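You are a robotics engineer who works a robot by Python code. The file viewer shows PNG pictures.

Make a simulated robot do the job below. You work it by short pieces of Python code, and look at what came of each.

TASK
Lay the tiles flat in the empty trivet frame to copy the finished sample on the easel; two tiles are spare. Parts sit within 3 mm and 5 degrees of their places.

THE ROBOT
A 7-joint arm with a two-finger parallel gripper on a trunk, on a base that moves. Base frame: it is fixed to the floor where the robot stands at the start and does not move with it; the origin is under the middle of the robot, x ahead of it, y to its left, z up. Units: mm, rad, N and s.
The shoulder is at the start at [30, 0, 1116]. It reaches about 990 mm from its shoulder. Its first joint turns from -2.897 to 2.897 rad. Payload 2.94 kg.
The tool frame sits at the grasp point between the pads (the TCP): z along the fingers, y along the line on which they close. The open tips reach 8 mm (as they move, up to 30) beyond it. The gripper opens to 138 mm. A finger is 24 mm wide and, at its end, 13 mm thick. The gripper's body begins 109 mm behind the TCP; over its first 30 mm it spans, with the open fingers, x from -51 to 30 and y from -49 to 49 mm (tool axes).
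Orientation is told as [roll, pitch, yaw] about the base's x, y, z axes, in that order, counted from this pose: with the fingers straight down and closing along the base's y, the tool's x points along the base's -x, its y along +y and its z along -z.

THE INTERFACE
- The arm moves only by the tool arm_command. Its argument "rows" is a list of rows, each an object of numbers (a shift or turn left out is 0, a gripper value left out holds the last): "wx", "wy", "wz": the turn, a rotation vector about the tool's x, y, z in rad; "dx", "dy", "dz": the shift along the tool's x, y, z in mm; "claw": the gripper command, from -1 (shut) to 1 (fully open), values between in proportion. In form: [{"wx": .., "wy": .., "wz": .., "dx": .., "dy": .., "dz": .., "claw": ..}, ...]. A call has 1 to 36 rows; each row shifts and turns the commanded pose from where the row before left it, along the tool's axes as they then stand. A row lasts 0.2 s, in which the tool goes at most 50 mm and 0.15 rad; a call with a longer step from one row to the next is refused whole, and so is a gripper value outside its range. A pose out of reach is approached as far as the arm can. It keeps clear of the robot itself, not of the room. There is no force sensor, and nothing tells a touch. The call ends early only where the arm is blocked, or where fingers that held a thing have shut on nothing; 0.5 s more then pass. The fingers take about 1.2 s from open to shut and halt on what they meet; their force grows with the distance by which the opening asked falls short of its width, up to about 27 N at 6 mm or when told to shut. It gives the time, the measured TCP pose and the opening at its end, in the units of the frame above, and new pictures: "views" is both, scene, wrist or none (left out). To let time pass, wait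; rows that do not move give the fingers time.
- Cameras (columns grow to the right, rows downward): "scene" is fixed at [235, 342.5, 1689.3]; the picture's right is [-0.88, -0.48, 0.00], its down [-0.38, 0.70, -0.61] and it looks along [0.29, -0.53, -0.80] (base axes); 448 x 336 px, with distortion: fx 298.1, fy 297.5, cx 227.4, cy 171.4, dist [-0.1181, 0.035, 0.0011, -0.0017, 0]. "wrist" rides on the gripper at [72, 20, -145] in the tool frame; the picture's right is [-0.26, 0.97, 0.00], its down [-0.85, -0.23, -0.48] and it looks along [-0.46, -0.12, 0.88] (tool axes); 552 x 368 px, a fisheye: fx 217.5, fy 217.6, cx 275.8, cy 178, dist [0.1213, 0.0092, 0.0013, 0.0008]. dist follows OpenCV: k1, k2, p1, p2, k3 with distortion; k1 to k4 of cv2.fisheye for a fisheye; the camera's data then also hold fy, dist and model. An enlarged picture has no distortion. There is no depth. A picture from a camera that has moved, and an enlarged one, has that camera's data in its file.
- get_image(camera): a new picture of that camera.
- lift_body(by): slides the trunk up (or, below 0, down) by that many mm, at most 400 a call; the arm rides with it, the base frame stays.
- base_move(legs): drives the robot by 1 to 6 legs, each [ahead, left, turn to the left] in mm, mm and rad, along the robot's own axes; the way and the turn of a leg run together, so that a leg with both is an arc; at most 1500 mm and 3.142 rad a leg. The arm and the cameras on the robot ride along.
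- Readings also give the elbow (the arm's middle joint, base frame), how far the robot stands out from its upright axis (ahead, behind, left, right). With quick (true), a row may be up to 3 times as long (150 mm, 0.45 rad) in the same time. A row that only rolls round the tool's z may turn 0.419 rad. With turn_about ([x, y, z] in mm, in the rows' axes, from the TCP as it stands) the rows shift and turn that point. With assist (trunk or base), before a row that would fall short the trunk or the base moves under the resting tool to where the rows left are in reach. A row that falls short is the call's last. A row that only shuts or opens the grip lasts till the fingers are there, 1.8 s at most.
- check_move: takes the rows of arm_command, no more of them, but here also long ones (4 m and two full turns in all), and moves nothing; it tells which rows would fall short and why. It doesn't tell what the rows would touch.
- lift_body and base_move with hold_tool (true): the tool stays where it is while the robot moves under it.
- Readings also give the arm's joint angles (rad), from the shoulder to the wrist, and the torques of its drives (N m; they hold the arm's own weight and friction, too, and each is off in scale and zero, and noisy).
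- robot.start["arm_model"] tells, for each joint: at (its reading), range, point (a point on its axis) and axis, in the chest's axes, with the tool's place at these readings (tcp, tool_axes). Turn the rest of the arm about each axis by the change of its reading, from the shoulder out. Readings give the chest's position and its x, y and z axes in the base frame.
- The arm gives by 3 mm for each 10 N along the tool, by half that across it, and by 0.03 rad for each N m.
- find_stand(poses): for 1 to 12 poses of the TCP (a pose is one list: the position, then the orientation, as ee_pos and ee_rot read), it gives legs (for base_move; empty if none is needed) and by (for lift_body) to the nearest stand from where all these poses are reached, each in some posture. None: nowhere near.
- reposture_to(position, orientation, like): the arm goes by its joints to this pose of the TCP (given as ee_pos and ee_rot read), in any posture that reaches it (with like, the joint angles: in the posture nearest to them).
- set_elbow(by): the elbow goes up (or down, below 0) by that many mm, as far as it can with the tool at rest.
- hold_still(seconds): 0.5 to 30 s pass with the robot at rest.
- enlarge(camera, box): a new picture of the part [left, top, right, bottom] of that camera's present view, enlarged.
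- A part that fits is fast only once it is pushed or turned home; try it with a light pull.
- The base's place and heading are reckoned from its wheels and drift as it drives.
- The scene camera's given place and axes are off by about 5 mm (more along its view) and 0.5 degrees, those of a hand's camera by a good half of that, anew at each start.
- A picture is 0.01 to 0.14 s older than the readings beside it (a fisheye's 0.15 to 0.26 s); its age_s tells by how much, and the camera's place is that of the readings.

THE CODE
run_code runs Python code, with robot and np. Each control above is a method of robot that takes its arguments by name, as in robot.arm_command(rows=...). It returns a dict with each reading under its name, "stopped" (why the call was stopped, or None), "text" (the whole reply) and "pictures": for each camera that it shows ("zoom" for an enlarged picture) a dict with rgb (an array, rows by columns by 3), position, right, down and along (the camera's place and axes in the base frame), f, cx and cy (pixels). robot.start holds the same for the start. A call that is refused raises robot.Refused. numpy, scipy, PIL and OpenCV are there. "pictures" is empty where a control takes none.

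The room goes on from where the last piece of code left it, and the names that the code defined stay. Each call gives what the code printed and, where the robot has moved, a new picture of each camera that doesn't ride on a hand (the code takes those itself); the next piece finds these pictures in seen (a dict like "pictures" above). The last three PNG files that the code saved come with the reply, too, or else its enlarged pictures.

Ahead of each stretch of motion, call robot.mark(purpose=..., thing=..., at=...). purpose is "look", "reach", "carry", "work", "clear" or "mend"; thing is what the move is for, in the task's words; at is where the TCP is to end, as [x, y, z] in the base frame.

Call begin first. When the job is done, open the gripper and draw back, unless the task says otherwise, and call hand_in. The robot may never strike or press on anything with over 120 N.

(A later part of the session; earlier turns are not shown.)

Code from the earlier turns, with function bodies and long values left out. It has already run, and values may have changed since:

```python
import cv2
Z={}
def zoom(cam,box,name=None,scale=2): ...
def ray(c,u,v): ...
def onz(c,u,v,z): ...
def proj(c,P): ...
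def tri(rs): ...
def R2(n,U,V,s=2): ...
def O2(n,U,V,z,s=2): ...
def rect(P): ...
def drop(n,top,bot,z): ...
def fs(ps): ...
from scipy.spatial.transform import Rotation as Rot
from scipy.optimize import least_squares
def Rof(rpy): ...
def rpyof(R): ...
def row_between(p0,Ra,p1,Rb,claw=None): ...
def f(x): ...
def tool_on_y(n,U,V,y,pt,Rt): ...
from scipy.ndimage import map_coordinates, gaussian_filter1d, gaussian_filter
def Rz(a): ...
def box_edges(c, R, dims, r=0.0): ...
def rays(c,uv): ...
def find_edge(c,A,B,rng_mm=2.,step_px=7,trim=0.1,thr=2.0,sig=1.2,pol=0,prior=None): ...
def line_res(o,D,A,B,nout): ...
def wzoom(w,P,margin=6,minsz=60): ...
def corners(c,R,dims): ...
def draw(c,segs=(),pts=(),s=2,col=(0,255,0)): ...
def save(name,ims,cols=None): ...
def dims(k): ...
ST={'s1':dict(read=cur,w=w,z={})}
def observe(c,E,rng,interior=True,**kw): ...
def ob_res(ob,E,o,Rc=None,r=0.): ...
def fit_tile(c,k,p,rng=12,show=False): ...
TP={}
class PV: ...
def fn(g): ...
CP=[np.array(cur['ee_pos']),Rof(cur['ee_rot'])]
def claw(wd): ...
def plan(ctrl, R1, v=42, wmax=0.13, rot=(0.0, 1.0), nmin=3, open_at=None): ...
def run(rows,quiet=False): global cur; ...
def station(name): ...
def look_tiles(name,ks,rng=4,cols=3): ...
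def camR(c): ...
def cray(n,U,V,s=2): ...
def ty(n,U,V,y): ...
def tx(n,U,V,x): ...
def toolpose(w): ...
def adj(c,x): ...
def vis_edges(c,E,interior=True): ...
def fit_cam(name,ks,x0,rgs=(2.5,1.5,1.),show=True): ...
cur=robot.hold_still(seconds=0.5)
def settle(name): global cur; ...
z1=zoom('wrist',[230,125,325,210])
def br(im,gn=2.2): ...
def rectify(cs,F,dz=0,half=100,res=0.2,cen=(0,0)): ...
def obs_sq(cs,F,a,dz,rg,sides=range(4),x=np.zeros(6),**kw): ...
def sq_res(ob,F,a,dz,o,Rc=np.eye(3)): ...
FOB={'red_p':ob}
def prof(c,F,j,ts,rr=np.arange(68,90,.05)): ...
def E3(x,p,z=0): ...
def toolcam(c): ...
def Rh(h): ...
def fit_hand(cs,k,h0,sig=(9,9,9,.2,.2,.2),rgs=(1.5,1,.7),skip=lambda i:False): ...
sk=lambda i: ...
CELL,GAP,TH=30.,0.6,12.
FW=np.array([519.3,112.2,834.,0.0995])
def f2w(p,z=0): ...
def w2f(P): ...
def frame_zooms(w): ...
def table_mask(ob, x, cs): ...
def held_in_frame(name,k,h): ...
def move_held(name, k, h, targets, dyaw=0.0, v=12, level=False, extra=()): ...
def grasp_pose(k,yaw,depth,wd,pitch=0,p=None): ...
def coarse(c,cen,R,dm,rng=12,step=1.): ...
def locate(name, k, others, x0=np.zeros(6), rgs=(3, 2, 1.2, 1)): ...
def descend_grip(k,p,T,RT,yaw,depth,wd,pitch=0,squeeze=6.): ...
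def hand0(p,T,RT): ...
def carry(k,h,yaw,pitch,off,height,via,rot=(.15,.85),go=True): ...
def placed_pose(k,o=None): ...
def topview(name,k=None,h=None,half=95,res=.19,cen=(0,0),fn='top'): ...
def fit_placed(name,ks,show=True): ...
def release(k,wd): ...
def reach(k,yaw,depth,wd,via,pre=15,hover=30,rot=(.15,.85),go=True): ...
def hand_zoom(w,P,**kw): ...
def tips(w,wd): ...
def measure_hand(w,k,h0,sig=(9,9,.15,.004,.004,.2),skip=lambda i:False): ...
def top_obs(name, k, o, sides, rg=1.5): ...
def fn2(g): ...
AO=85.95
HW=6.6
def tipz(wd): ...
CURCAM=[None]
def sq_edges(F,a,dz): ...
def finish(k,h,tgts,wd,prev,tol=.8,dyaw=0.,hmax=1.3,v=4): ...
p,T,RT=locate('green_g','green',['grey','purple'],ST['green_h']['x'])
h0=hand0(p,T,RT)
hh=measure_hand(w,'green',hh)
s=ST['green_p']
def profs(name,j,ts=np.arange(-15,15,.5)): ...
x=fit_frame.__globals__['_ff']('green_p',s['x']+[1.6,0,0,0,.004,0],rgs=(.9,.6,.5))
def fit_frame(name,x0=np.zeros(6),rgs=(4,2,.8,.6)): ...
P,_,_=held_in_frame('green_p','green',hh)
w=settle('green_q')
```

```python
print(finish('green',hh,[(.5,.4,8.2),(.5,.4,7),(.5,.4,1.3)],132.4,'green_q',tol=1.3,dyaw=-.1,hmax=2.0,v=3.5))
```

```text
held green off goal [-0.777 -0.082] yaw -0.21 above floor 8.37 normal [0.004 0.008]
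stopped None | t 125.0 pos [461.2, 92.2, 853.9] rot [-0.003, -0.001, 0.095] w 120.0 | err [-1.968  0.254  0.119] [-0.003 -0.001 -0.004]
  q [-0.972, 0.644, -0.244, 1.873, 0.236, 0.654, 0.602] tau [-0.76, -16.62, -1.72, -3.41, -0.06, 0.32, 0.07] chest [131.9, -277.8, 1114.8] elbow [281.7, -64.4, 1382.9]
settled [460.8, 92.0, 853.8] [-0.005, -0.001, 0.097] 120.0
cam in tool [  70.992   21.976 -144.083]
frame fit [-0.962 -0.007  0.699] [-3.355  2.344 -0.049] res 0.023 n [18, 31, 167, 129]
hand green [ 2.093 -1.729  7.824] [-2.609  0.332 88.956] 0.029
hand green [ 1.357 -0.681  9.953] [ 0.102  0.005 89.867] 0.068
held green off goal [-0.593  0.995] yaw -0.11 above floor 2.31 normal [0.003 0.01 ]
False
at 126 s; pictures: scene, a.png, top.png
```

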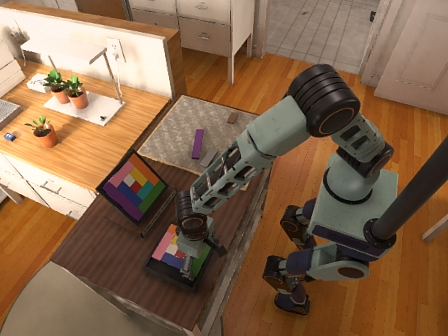

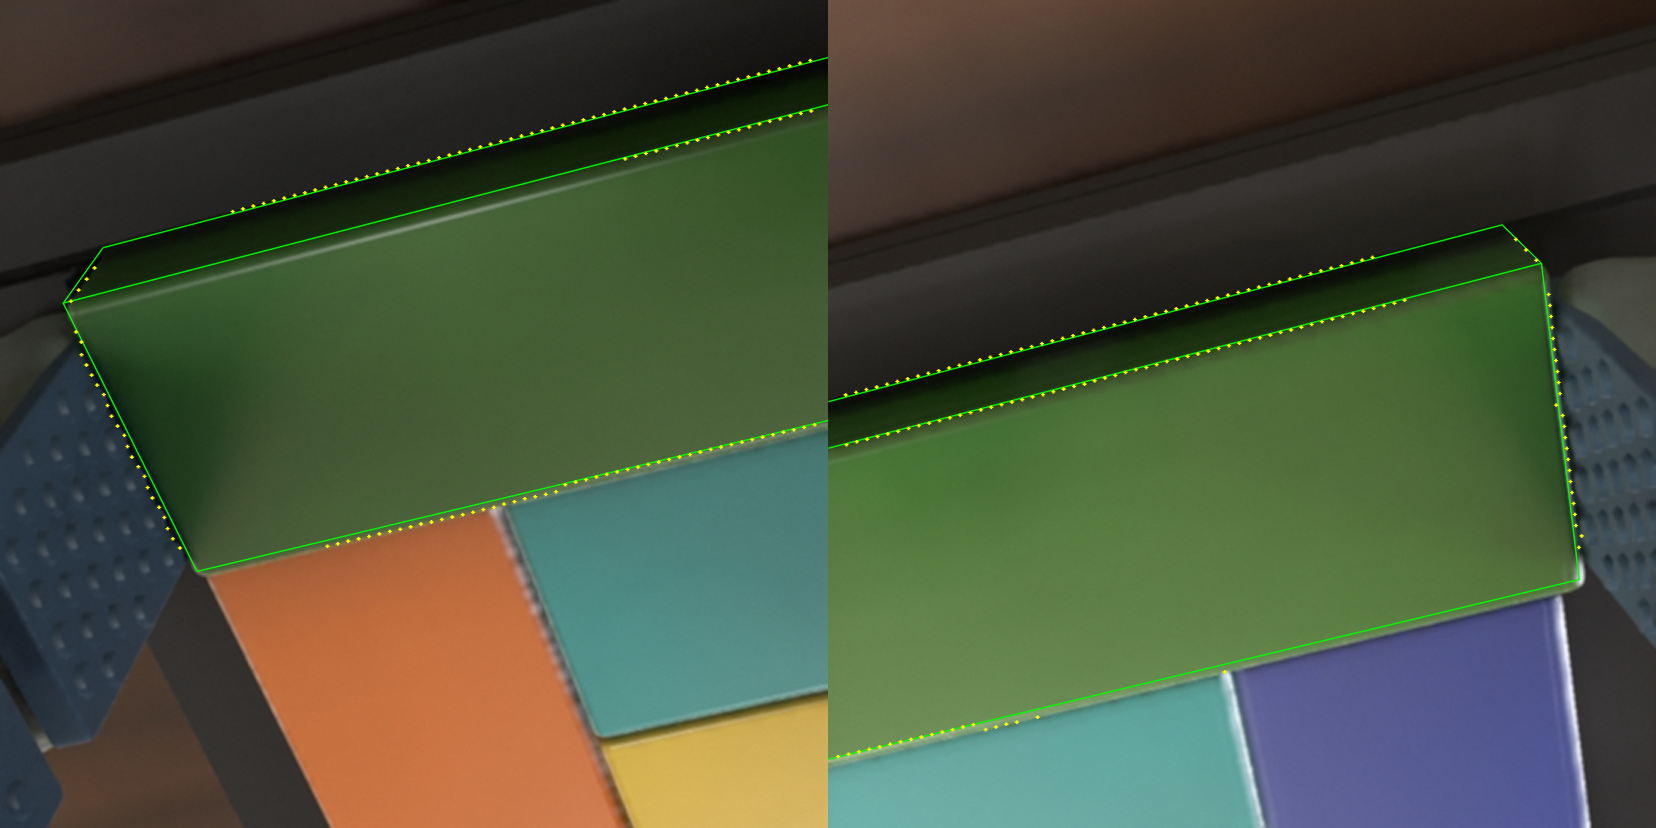

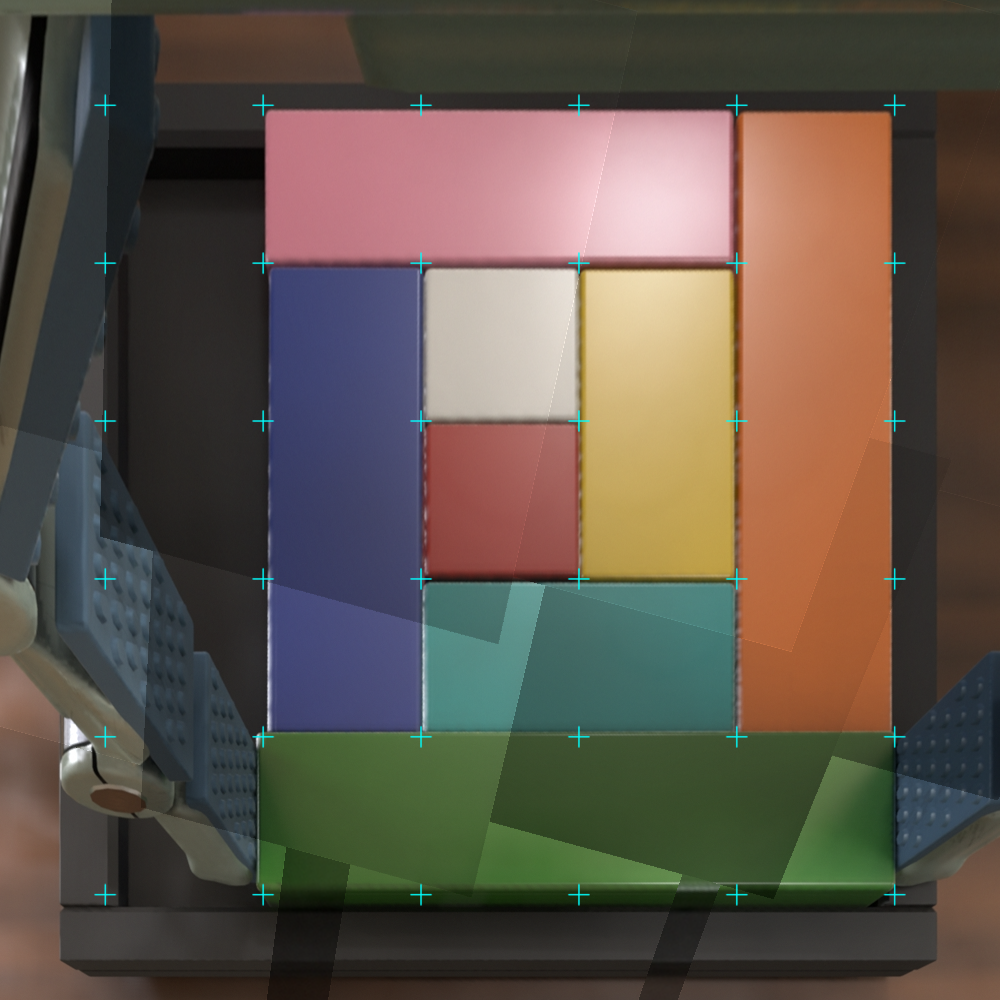

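```python
ST['green_r0']=ST['green_r']
P,yaw,_=held_in_frame('green_r0','green',hh)
move_held('green_r0','green',hh,[(P[0]+60,.45,P[2]-TH+HW+.6)],dyaw=yaw)
w=settle('green_r');fit_frame('green_r',ST['green_r0']['x']);P,yaw,_=held_in_frame('green_r','green',hh)
assert P[2]-TH+HW<3.5
release('green',132.4);w=station('green_s');fit_frame('green_s',ST['green_r']['x']);topview('green_s');
```

```text
held green off goal [0.056 1.172] yaw -0.12 above floor 2.25 normal [0.003 0.01 ]
held green off goal [0.056 1.172] yaw -0.12 above floor 2.25 normal [0.003 0.01 ]
stopped None | t 126.0 pos [461.8, 91.4, 854.0] rot [-0.003, -0.001, 0.095] w 120.0 | err [-1.439  0.172 -0.381] [-0.003 -0.001 -0.004]
  q [-0.97, 0.641, -0.244, 1.874, 0.236, 0.656, 0.599] tau [0.08, -17.94, -1.36, -4.23, -0.03, 0.02, -0.01] chest [132.0, -277.9, 1114.7] elbow [285.4, -66.4, 1384.1]
settled [461.8, 91.6, 854.0] [-0.003, -0.001, 0.095] 120.0
cam in tool [  71.767   20.782 -145.035]
frame fit [-0.745  0.811  0.294] [-1.017  1.191 -0.976] res 0.02 n [18, 33, 166, 132]
held green off goal [0.5   0.273] yaw -0.21 above floor 2.99 normal [0.003 0.008]
stopped None | t 127.1 pos [461.8, 91.6, 854.1] rot [-0.003, -0.001, 0.095] w 132.9 | err [-1.439  0.372 -0.281] [-0.003 -0.001 -0.004]
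  q [-0.97, 0.641, -0.244, 1.874, 0.236, 0.656, 0.599] tau [-0.04, -17.23, -1.53, -4.48, -0.06, 0.1, -0.03] chest [131.9, -277.9, 1114.8] elbow [285.4, -66.4, 1384.1]
cam in tool [  71.667   20.773 -145.035]
frame fit [-0.814  0.879  0.131] [-1.099  1.215 -0.759] res 0.021 n [22, 32, 166, 135]
at 127 s; pictures: scene, top.png
```

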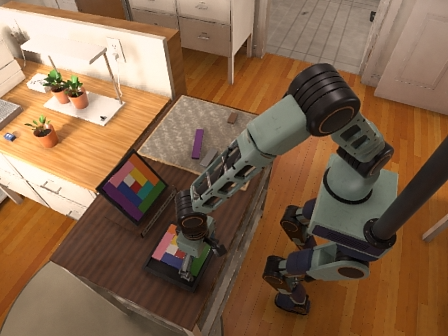

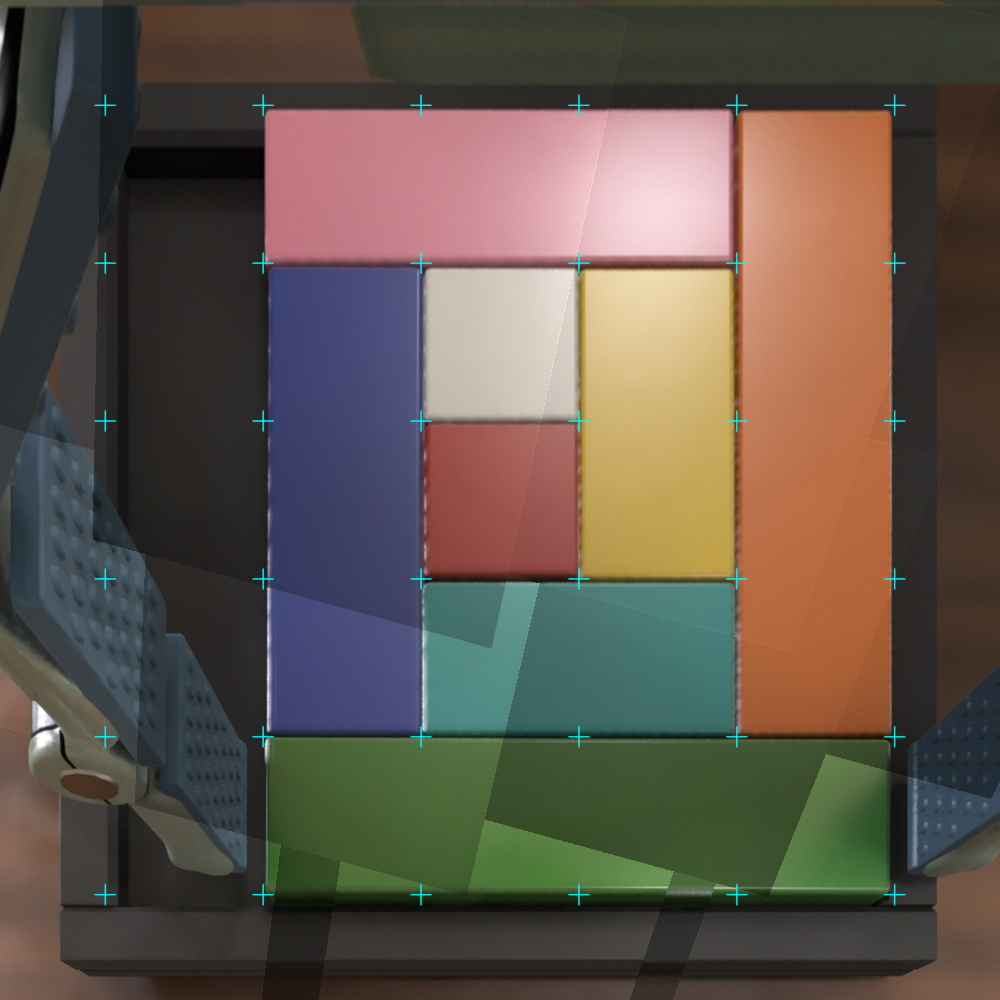

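```python
def side_view(cs,xp,yr,zr,res=.08):
    ys=np.arange(*yr,res);zs_=np.arange(*zr,res);Y,Zz=np.meshgrid(ys,zs_);P=np.stack([np.full(Y.size,xp),Y.ravel(),Zz.ravel()],1);out=np.zeros(Y.shape+(3,),np.uint8)
    for c in cs:
        c=toolcam(c);uv=proj(c,P).reshape(Y.shape+(2,)).astype(np.float32);m=((uv>0)&(uv<551)).all(2);out[m]=cv2.remap(c['rgb'],uv[...,0],uv[...,1],cv2.INTER_CUBIC)[m]
    out=br(out,1.8)
    for z_ in range(int(np.ceil(zr[0]/5))*5,zr[1],5):
        v=int((z_-zr[0])/res);cv2.line(out,(0,v),(out.shape[1],v),(0,255,0),1);cv2.putText(out,str(z_),(2,v-2),0,.5,(255,255,0),1)
    return out
def best(name,P):
    s=ST[name];cs=s['fz']+s.get('mz',[])[1:];return [min(cs,key=lambda c:np.abs(proj(toolcam(c),P)-276).max())]
ims=[side_view(best('green_r',[[12,-60,15],[12,-60,-25]]),12,(-80,-50),(-35,35)),side_view(best('green_s',[[12,-66,10],[12,-66,-28]]),12,(-86,-56),(-35,35)),
     side_view([z1],12,(-35,-5),(-35,35)),side_view([Z['tips46b']],12,(-43,-13),(-35,35))]
save('a',ims)
z=wzoom(seen['scene'],[f2w((-60,-15),20)],minsz=50);save('s',br(draw(z),1.3))
```

```text
at 127 s; pictures: a.png, s.png
```

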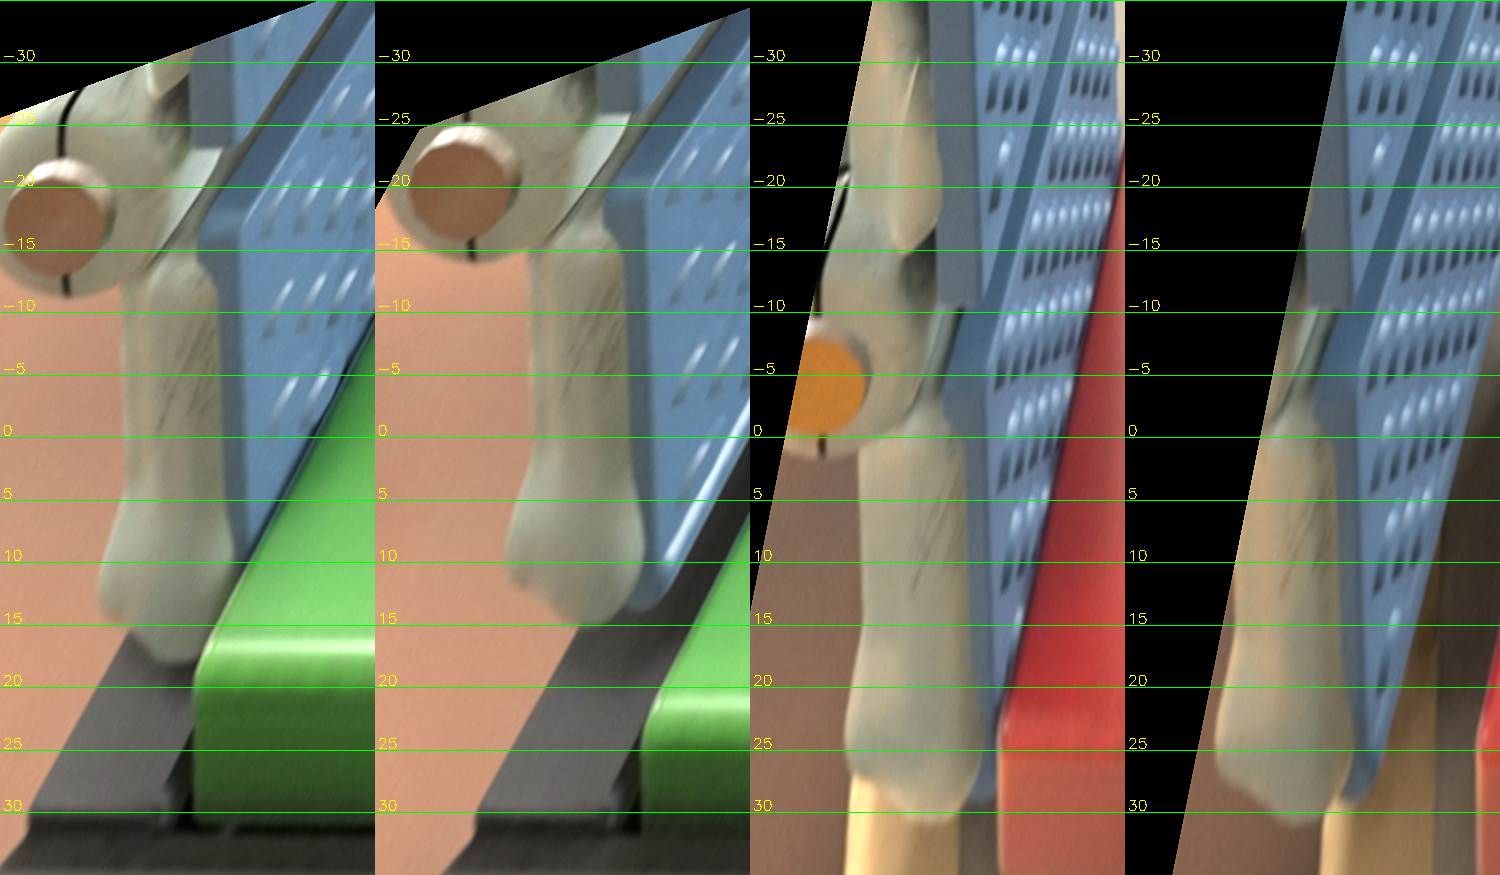

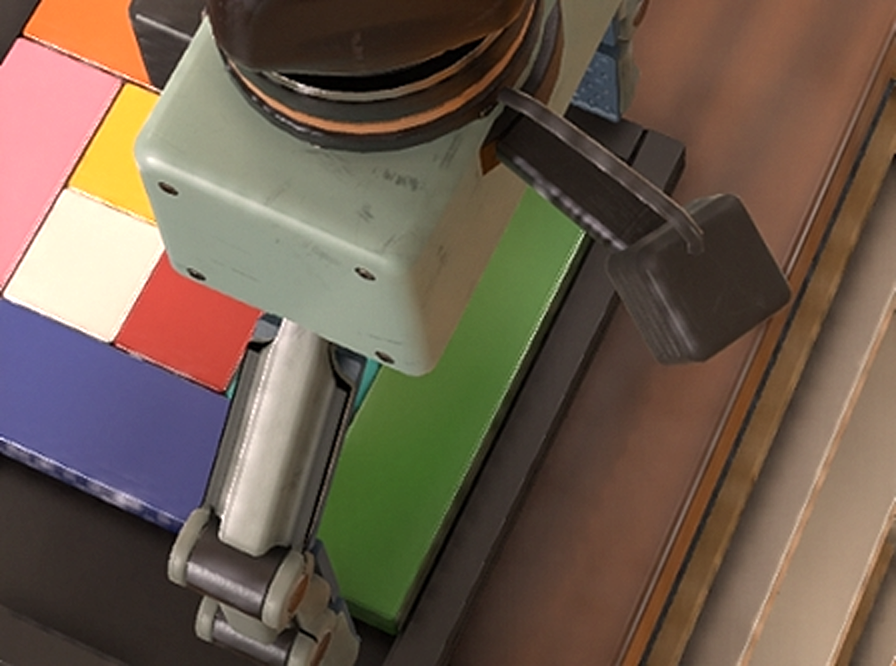

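```python
TP['purple'][3]-=np.pi
reach('purple',TP['purple'][3],4.1,29.4,[[590,-200,940]],pre=14,hover=25,rot=(.15,.9))
w=settle('purple_h');save('w',draw(w))
p,T,RT=locate('purple_h','purple',['grey'],[0,0,1,.002,.0,0],rgs=(4,3,2,1.2,1))
```

```text
17 every row is in reach [[0.1, -0.1, 4.4], [1.1, -2.5, 17.2], [5.5, -12.6, 35.8]]
stopped None | t 130.9 pos [715.7, -291.7, 889.7] rot [0.002, -0.002, -1.126] w 43.1 | err [-2.375  0.418 -0.449] [ 0.002 -0.002 -0.003]
  q [-0.244, 0.806, -0.569, 1.545, 0.501, 0.937, 0.75] tau [0.26, -18.79, -4.02, -5.01, 0.05, -0.02, -0.07] chest [131.2, -279.3, 1117.1] elbow [429.4, -193.0, 1343.4]
settled [715.9, -291.8, 889.6] [0.002, -0.002, -1.126] 43.1
cam in tool [  73.268   20.508 -145.406]
purple_h [1.169 0.079 0.615] [0.825 0.852 1.655] tile shift [ 0.414  0.059 -0.004] 0.095
tool [ 717.019 -291.407  890.619] [-0.    -0.001 -1.123] tile [ 715.889 -291.26   839.161   -1.126] in tool [ 0.693 -0.95  51.456]
at 131 s; pictures: scene, w.png, o.png
```

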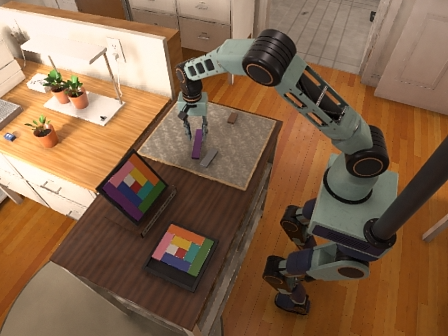

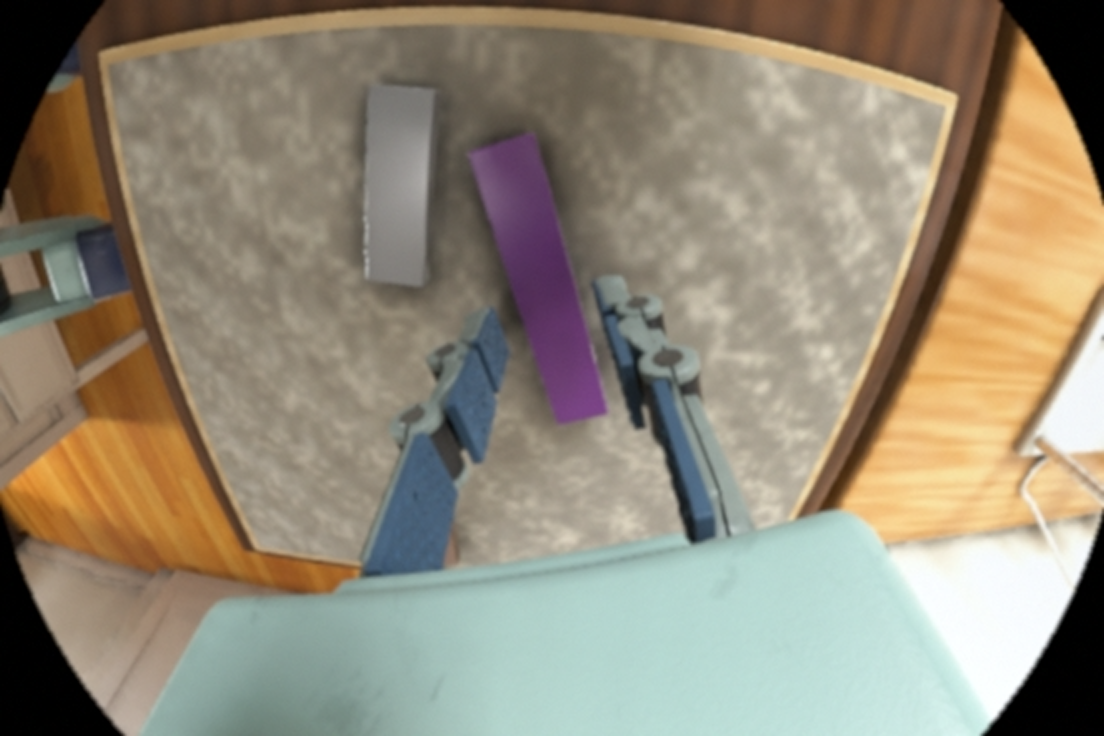

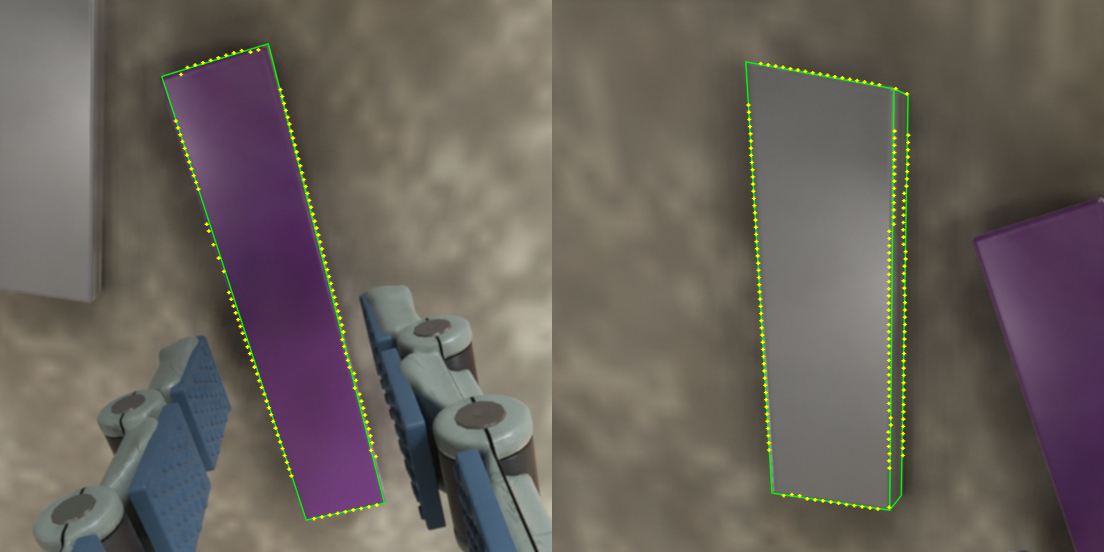

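```python
TP['purple']=p
gp,gR=grasp_pose('purple',p[3],4.1,29.4,0,p);gp=gp+gR@np.array([0,.4,0]);d=gp-T;dy=p[3]-rpyof(RT)[2];print(d,dy)
rows,ps,Rs=plan([CP[0]+d*[1,1,.45],CP[0]+d],Rz(dy)@CP[1],v=12)
robot.mark(purpose='reach',thing='purple tile',at=[float(x) for x in gp]);run(rows)
w=settle('purple_d');p,T,RT=locate('purple_d','purple',['grey'],ST['purple_h']['x'])
zt=(RT.T@(p[:3]-T))[2]
def measure_purple(w,h0,sig=(9,9,.3,.004,.004,.2),skip=lambda i:False):
    cs=[hand_zoom(w,[h0[:3]+[a,0,0]],minsz=76) for a in(66,22,-22,-66)]
    hf,_=fit_hand(cs,'purple',h0,sig=(9,9,9,.004,.1,.2),skip=skip)
    h,ims=fit_hand(cs,'purple',h0,sig=sig,skip=skip);save('a',ims,2);return h
if 24.6<zt<26.1:
    run([dict(claw=claw(23.4))]);w=station('purple_g');TP['purple']=p
    p,T,RT=locate('purple_g','purple',['grey'],ST['purple_d']['x']);h0=hand0(p,T,RT);print(h0);hh=measure_purple(w,h0)
```

```text
[ -0.769   0.319 -26.07 ] -0.0030545172497595807
stopped None | t 132.5 pos [716.3, -289.6, 865.5] rot [0.0, -0.002, -1.126] w 43.1 | err [-1.006  2.2    1.421] [ 0.    -0.002 -0.   ]
  q [-0.244, 0.848, -0.565, 1.557, 0.538, 0.894, 0.726] tau [-0.79, -20.33, -4.38, -4.14, -0.09, 0.0, -0.02] chest [131.3, -279.2, 1116.7] elbow [439.0, -191.9, 1336.6]
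settled [716.4, -289.6, 865.9] [0.002, -0.002, -1.126] 43.1
cam in tool [  72.623   19.309 -143.407]
purple_d [-0.617 -0.229  0.857] [0.624 1.248 1.809] tile shift [-0.236 -0.03   0.001] 0.064
tool [ 715.266 -290.785  865.28 ] [ 0.001 -0.003 -1.124] tile [ 715.653 -291.29   839.161   -1.126] in tool [-0.533  0.091 26.121]
at 133 s; pictures: scene, o.png
```

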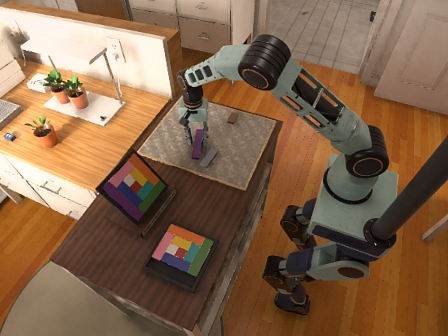

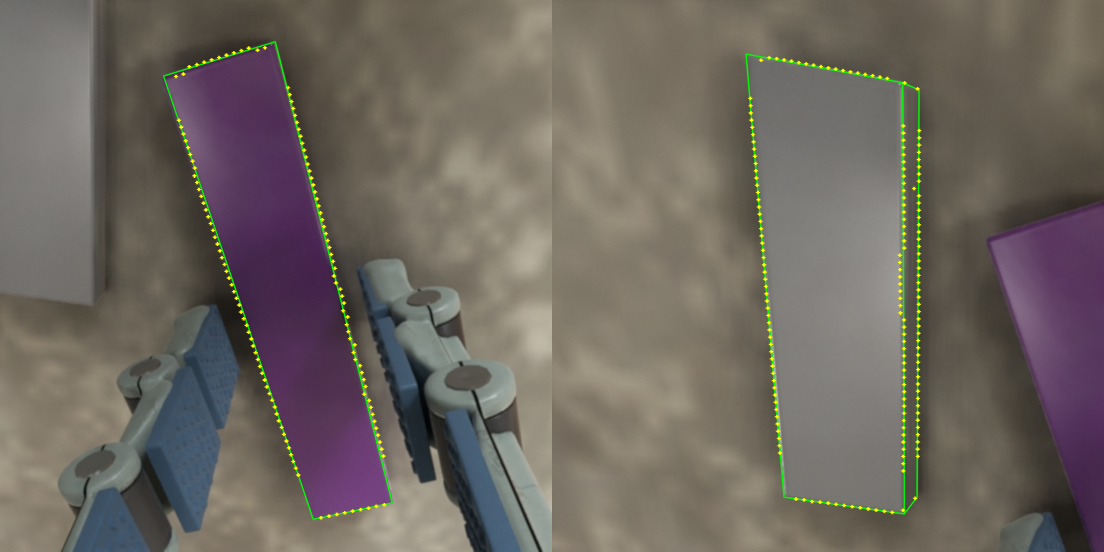

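```python
run([dict(dz=0.6),dict(claw=claw(23.4))]);w=station('purple_g');TP['purple']=p
p,T,RT=locate('purple_g','purple',['grey'],ST['purple_d']['x']);h0=hand0(p,T,RT);print(h0);hh=measure_purple(w,h0)
z=wzoom(seen['scene'],[TP['purple'][:3]],minsz=40);save('s',draw(z))
```

```text
stopped None | t 134.3 pos [716.3, -291.9, 864.9] rot [0.002, -0.002, -1.126] w 29.8 | err [-1.006 -0.1    1.421] [ 0.002 -0.002 -0.   ]
  q [-0.243, 0.85, -0.565, 1.555, 0.539, 0.894, 0.724] tau [0.16, -19.39, -4.29, -4.61, -0.11, 0.24, -0.04] chest [131.3, -279.3, 1116.7] elbow [438.8, -195.1, 1329.7]
cam in tool [  73.73    18.843 -144.71 ]
purple_g [ 1.358  0.513 -0.22 ] [ 0.127 -0.186  1.027] tile shift [-0.131 -0.037 -0.002] 0.069
tool [ 716.089 -291.576  864.506] [-0.    -0.003 -1.123] tile [ 715.522 -291.327  839.161   -1.127] in tool [ 0.549 -0.402 25.343]
[ 0.549 -0.402 25.343 -0.     0.003  0.005]
hand purple [ 0.55  -0.393 25.16 ] [-0.005  0.2    0.357] 0.223
hand purple [ 0.532 -0.387 25.341] [-0.015  0.114  0.405] 0.171
at 134 s; pictures: scene, o.png, a.png, s.png
```

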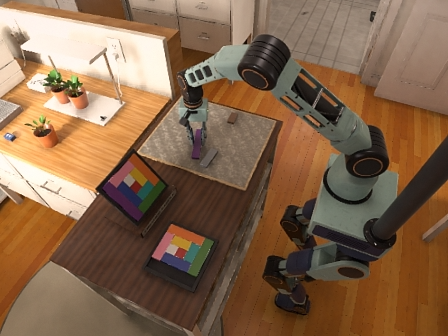

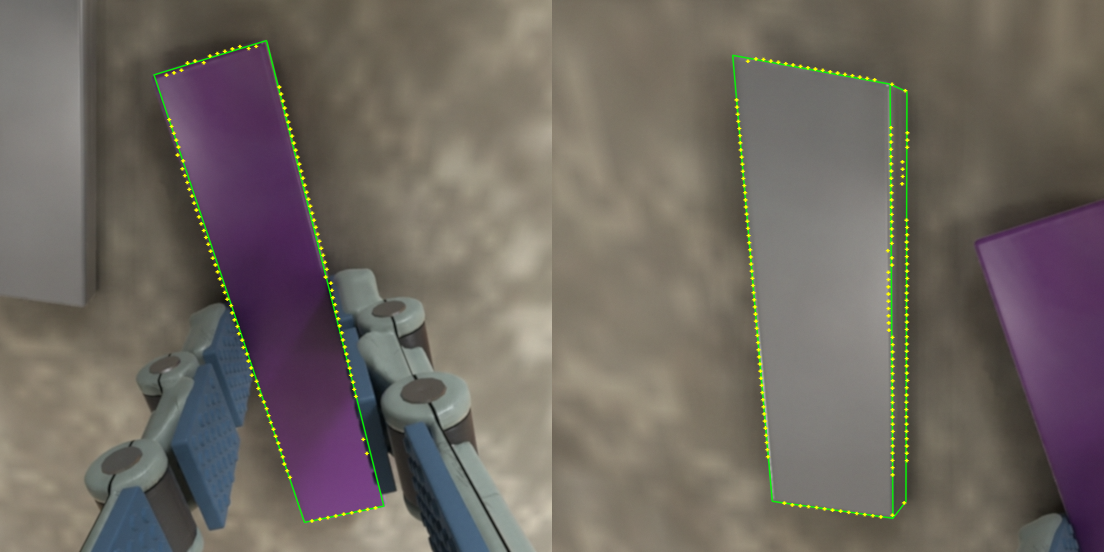

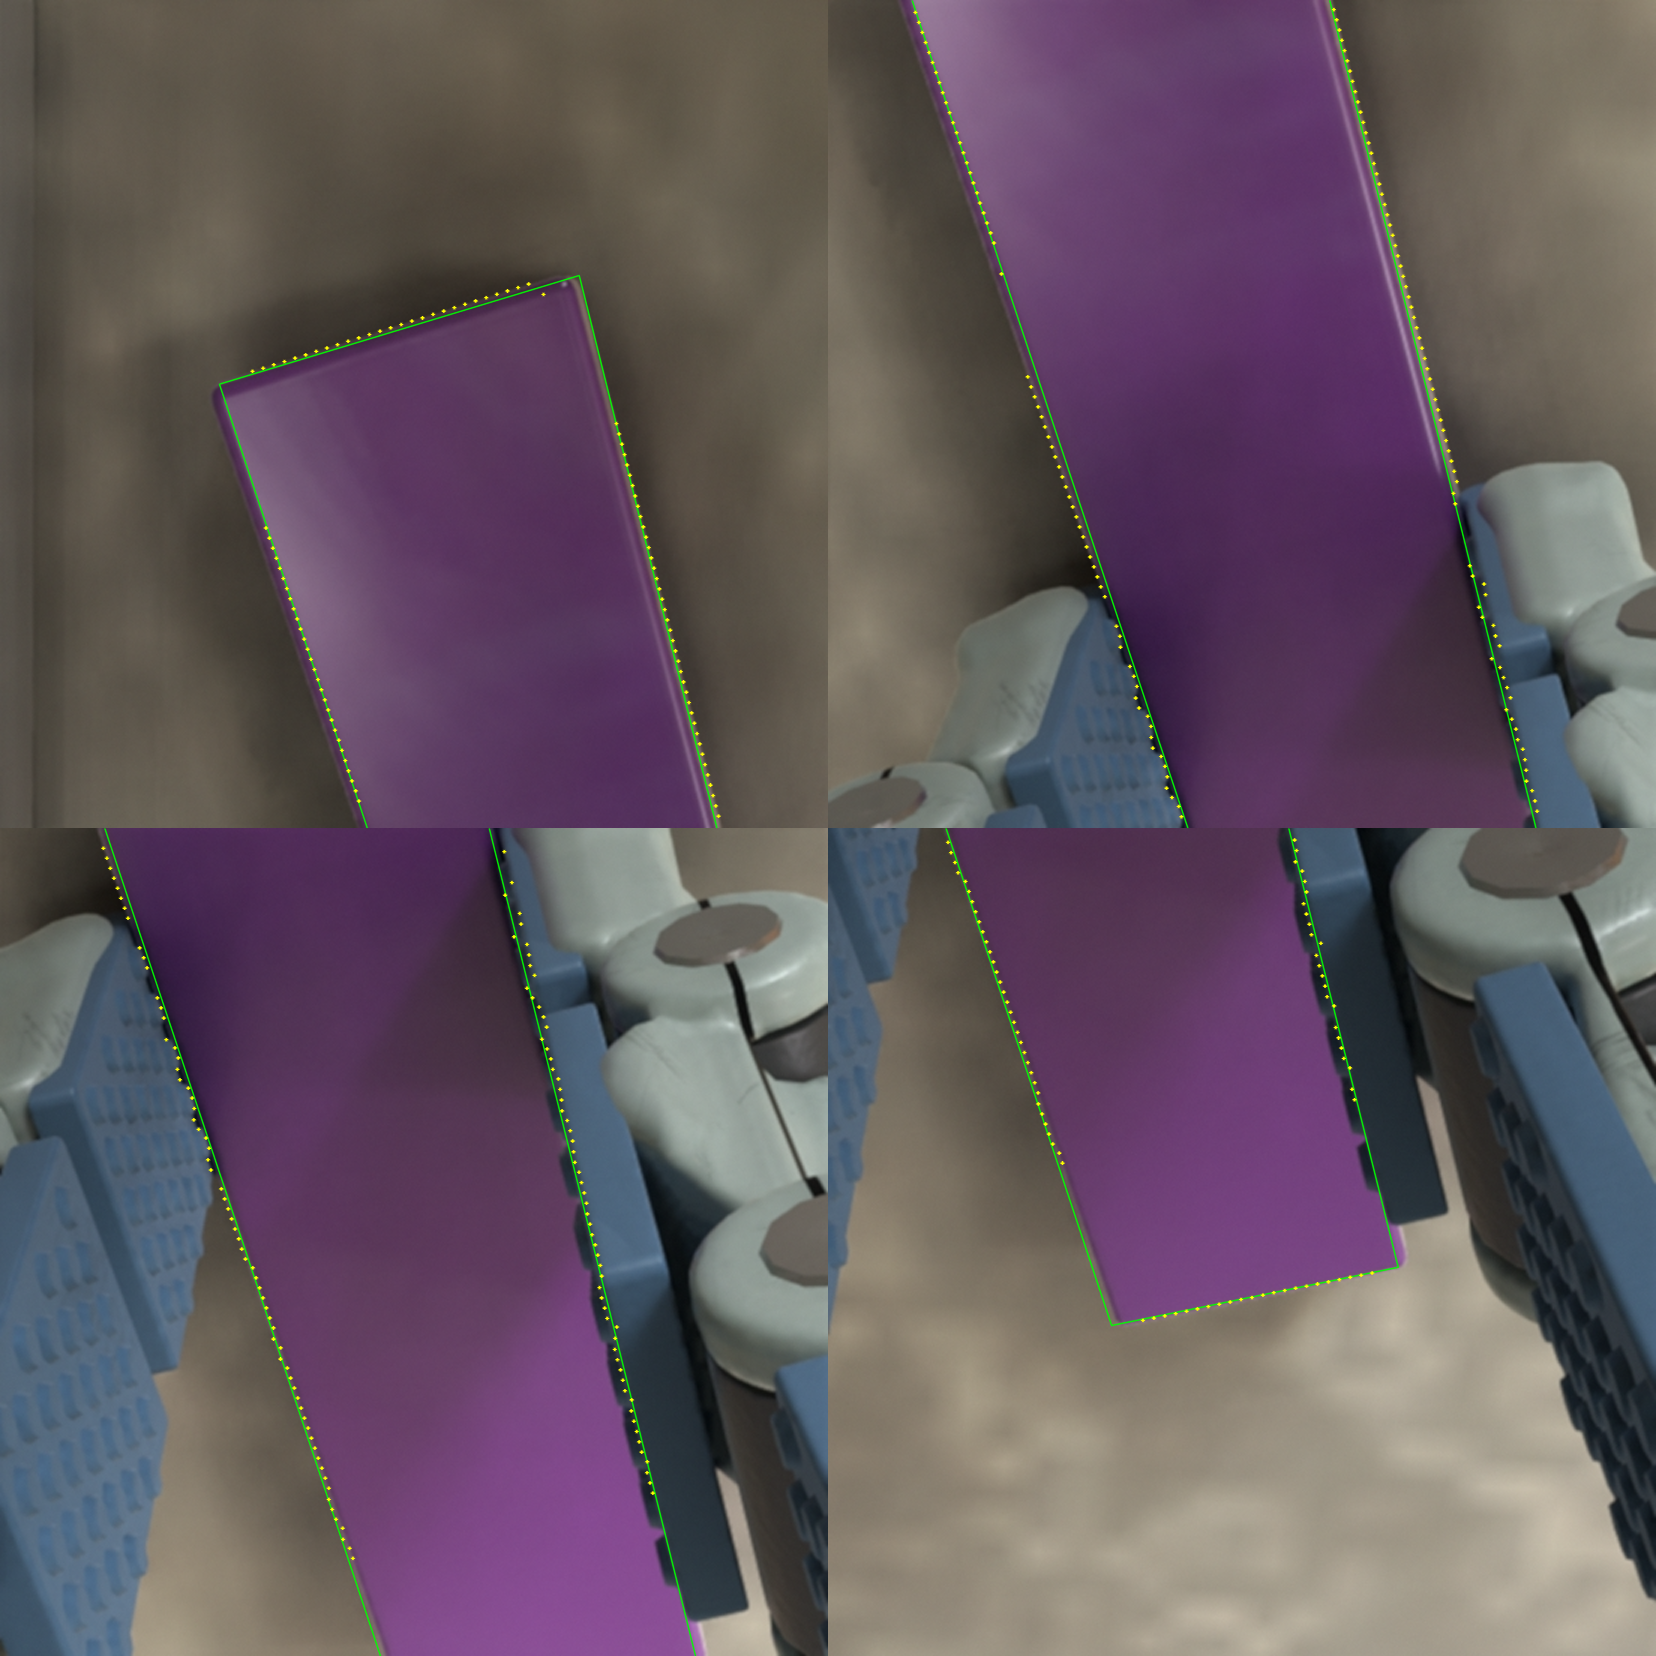

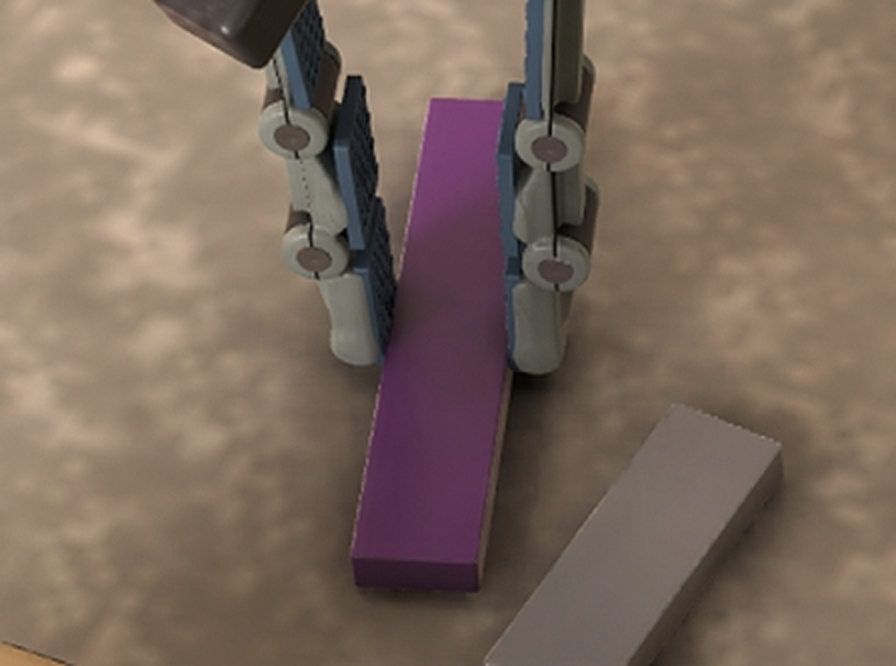

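```python
hh[5]=np.radians(.2)
carry('purple',hh,FW[3],0,(0,3),20,[[550,-215,935]],rot=(.15,.9))
w=settle('purple_p');fit_frame('purple_p')
h2=measure_purple(w,hh,sig=(9,9,.3,.004,.02,.2))
held_in_frame('purple_p','purple',h2);topview('purple_p',half=105,res=.21);
```

```text
20 every row is in reach
stopped None | t 138.7 pos [513.3, 174.5, 885.3] rot [0.0, -0.001, 0.105] w 29.8 | err [-2.231 -0.028 -1.741] [ 0.    -0.001  0.002]
  q [-0.958, 0.789, -0.244, 1.466, 0.22, 0.913, 0.654] tau [-0.13, -21.2, -1.81, -5.67, 0.0, 0.0, -0.04] chest [131.4, -279.2, 1116.8] elbow [301.7, -35.6, 1339.6]
settled [513.2, 174.4, 885.5] [0.0, -0.001, 0.103] 29.8
cam in tool [  71.553   22.189 -145.172]
frame fit [-0.615 -0.345 -0.128] [-3.095  1.173 -1.524] res 0.013 n [67, 82, 173, 187]
hand purple [ 0.486 -0.881 23.615] [-0.021  1.184  0.697] 0.233
hand purple [ 0.539 -1.08  25.314] [-0.02  -0.153  0.364] 0.217
held purple off goal [0.183 2.416] yaw -0.18 above floor 18.86 normal [0.001 0.003]
at 139 s; pictures: scene, a.png, top.png
```

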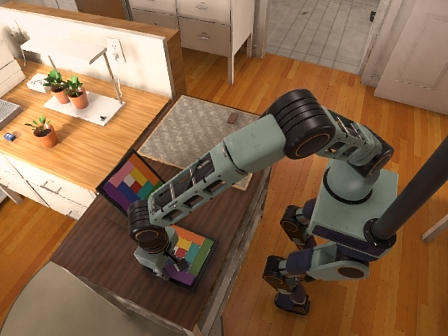

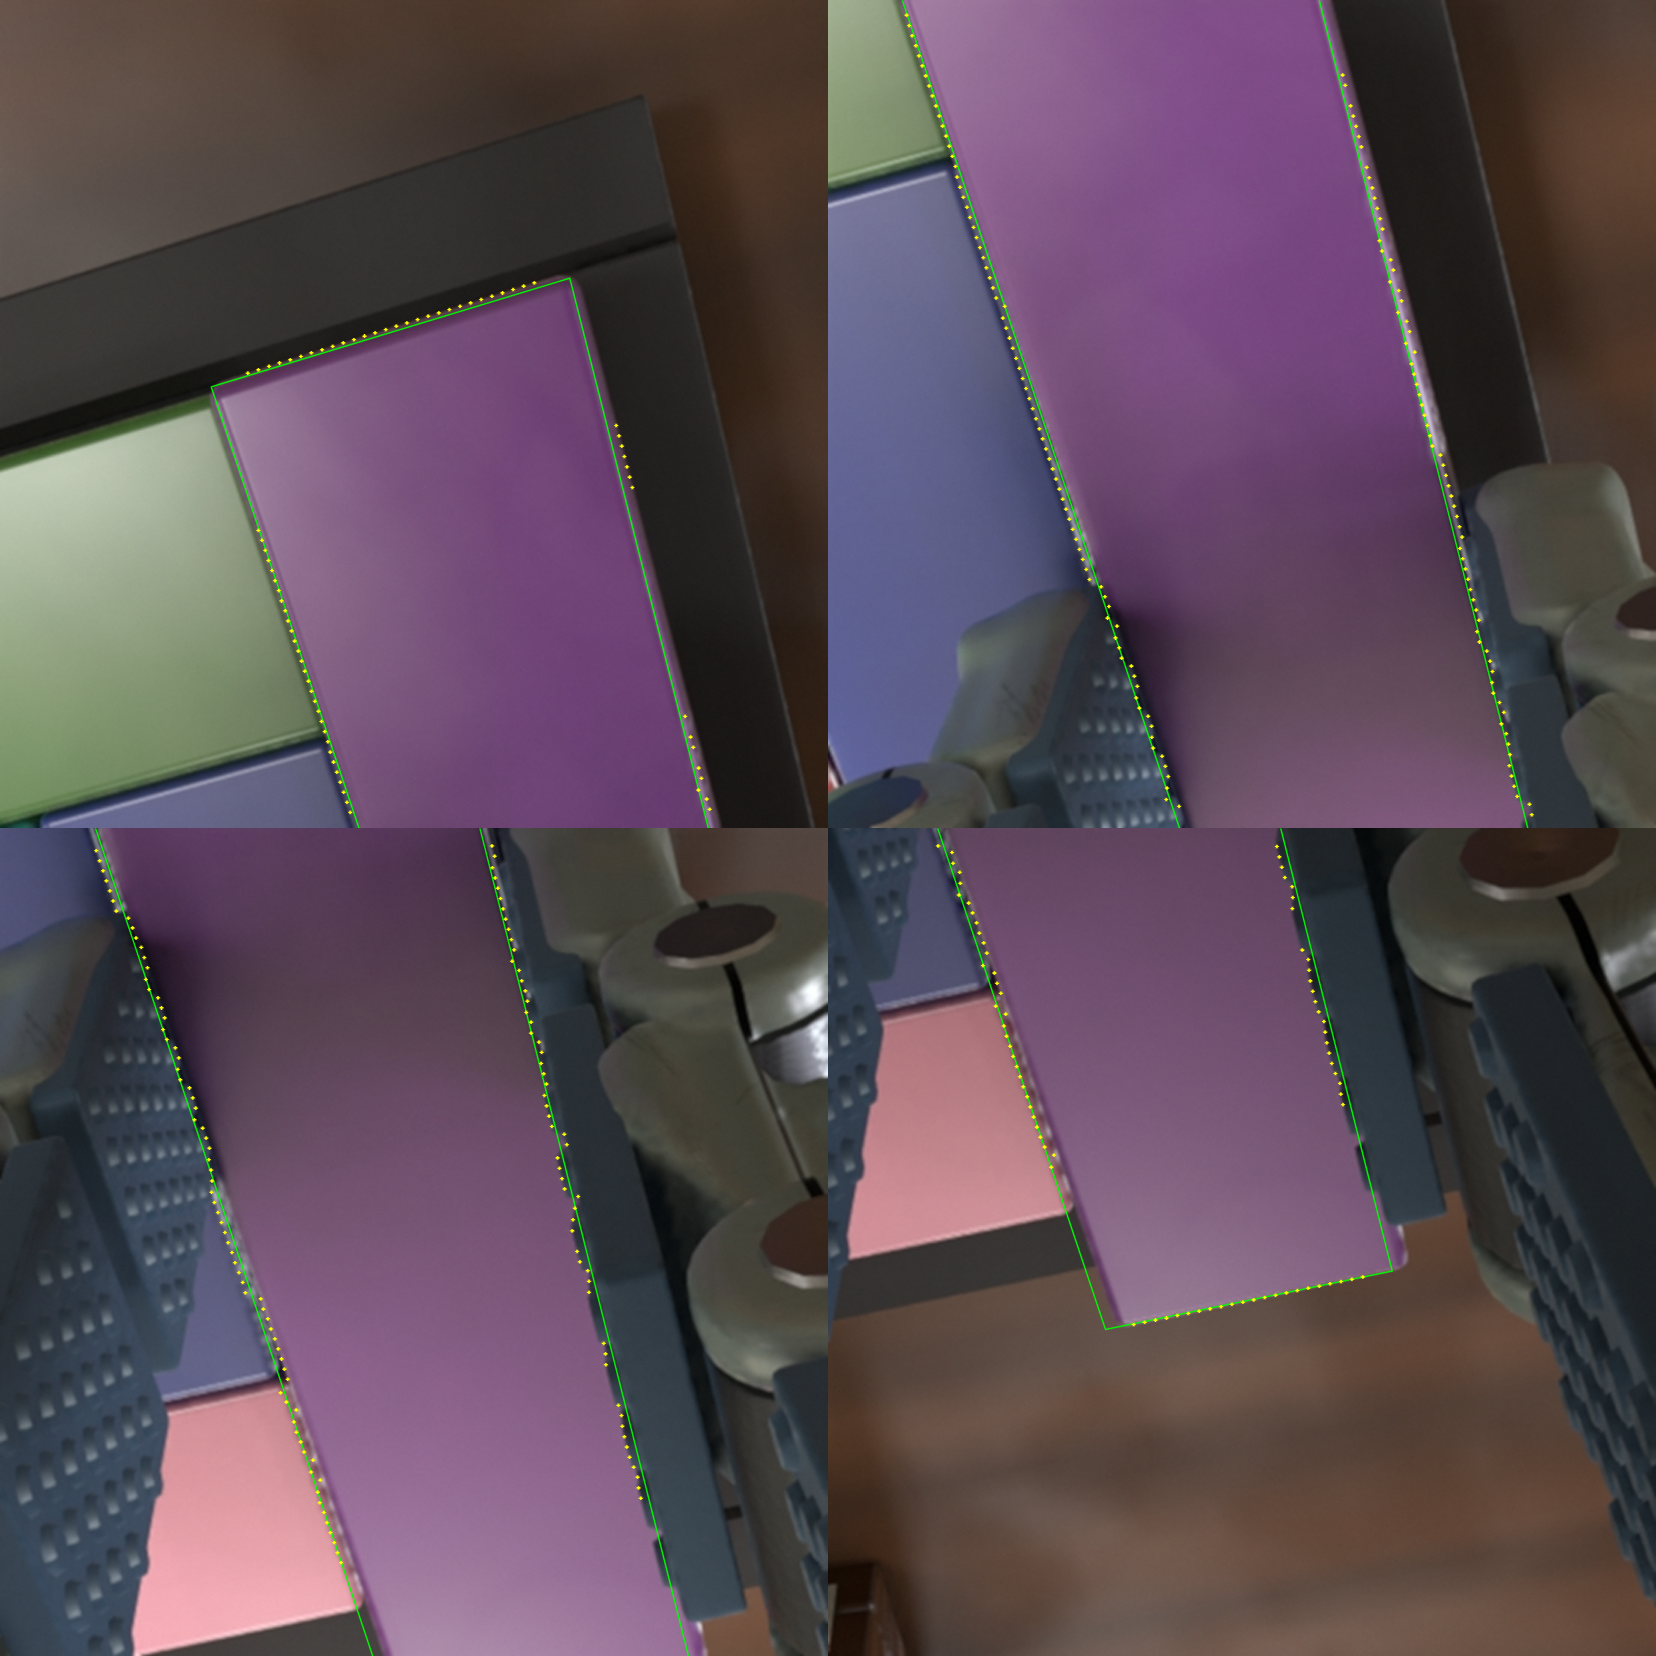

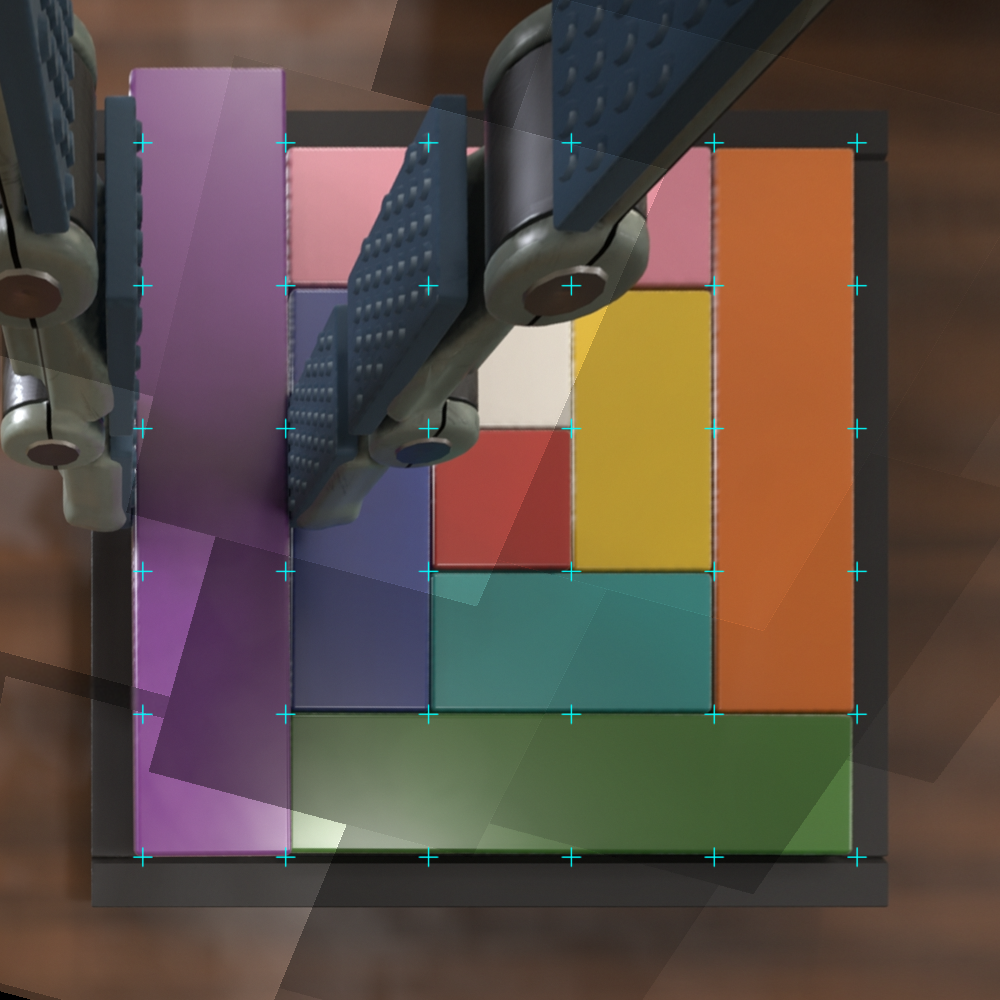

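```python
def tprof(c,P0,n,ts,t,rr):
    P=np.array(P0)+rr[:,None,None]*np.array(n)+np.array(ts)[None,:,None]*np.array(t);uv=proj(c,P.reshape(-1,3)).reshape(len(rr),-1,2)
    pr=np.stack([map_coordinates(c['rgb'][...,ch].astype(float),[uv[...,1],uv[...,0]],order=1).mean(1) for ch in range(3)],1)
    d=gaussian_filter1d(pr,2,axis=0,order=1)*20;gm=np.linalg.norm(d,axis=1)
    return [(round(float(rr[i]),2),int(gm[i]*np.sign(d[i].sum()))) for i in range(1,len(rr)-1) if gm[i]>gm[i-1] and gm[i]>gm[i+1] and gm[i]>20]
def ends(w):
    ims=[]
    for a in(1,-1):
        c=toolcam(hand_zoom(w,[[a*70,0,25.3]],minsz=56));im=[]
        xs=a*np.arange(68,73,.3)
        print('end',a,'+y',tprof(c,[0,0,26.3],[0,1,0],xs,[1,0,0],np.arange(12,17,.05)),'-y',tprof(c,[0,0,26.3],[0,-1,0],xs,[1,0,0],np.arange(12,17,.05)),'x',tprof(c,[0,0,25.7],[a,0,0],np.arange(-10,10,.5),[0,1,0],np.arange(71,78,.05)))
        ims.append(draw(c,s=1.5))
    save('a',ims)
ends(w)
```

```text
end 1 +y [(12.85, -30), (13.4, 65), (14.35, -152)] -y [(14.4, 39), (14.7, -204), (14.95, 137), (15.25, -298), (15.8, 295)] x [(74.2, -134), (75.25, -249), (76.6, 105)]
end -1 +y [(13.5, -109), (14.4, 82), (14.75, -144)] -y [(14.25, -170), (15.0, 82)] x [(74.2, -212)]
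at 139 s; pictures: a.png
```

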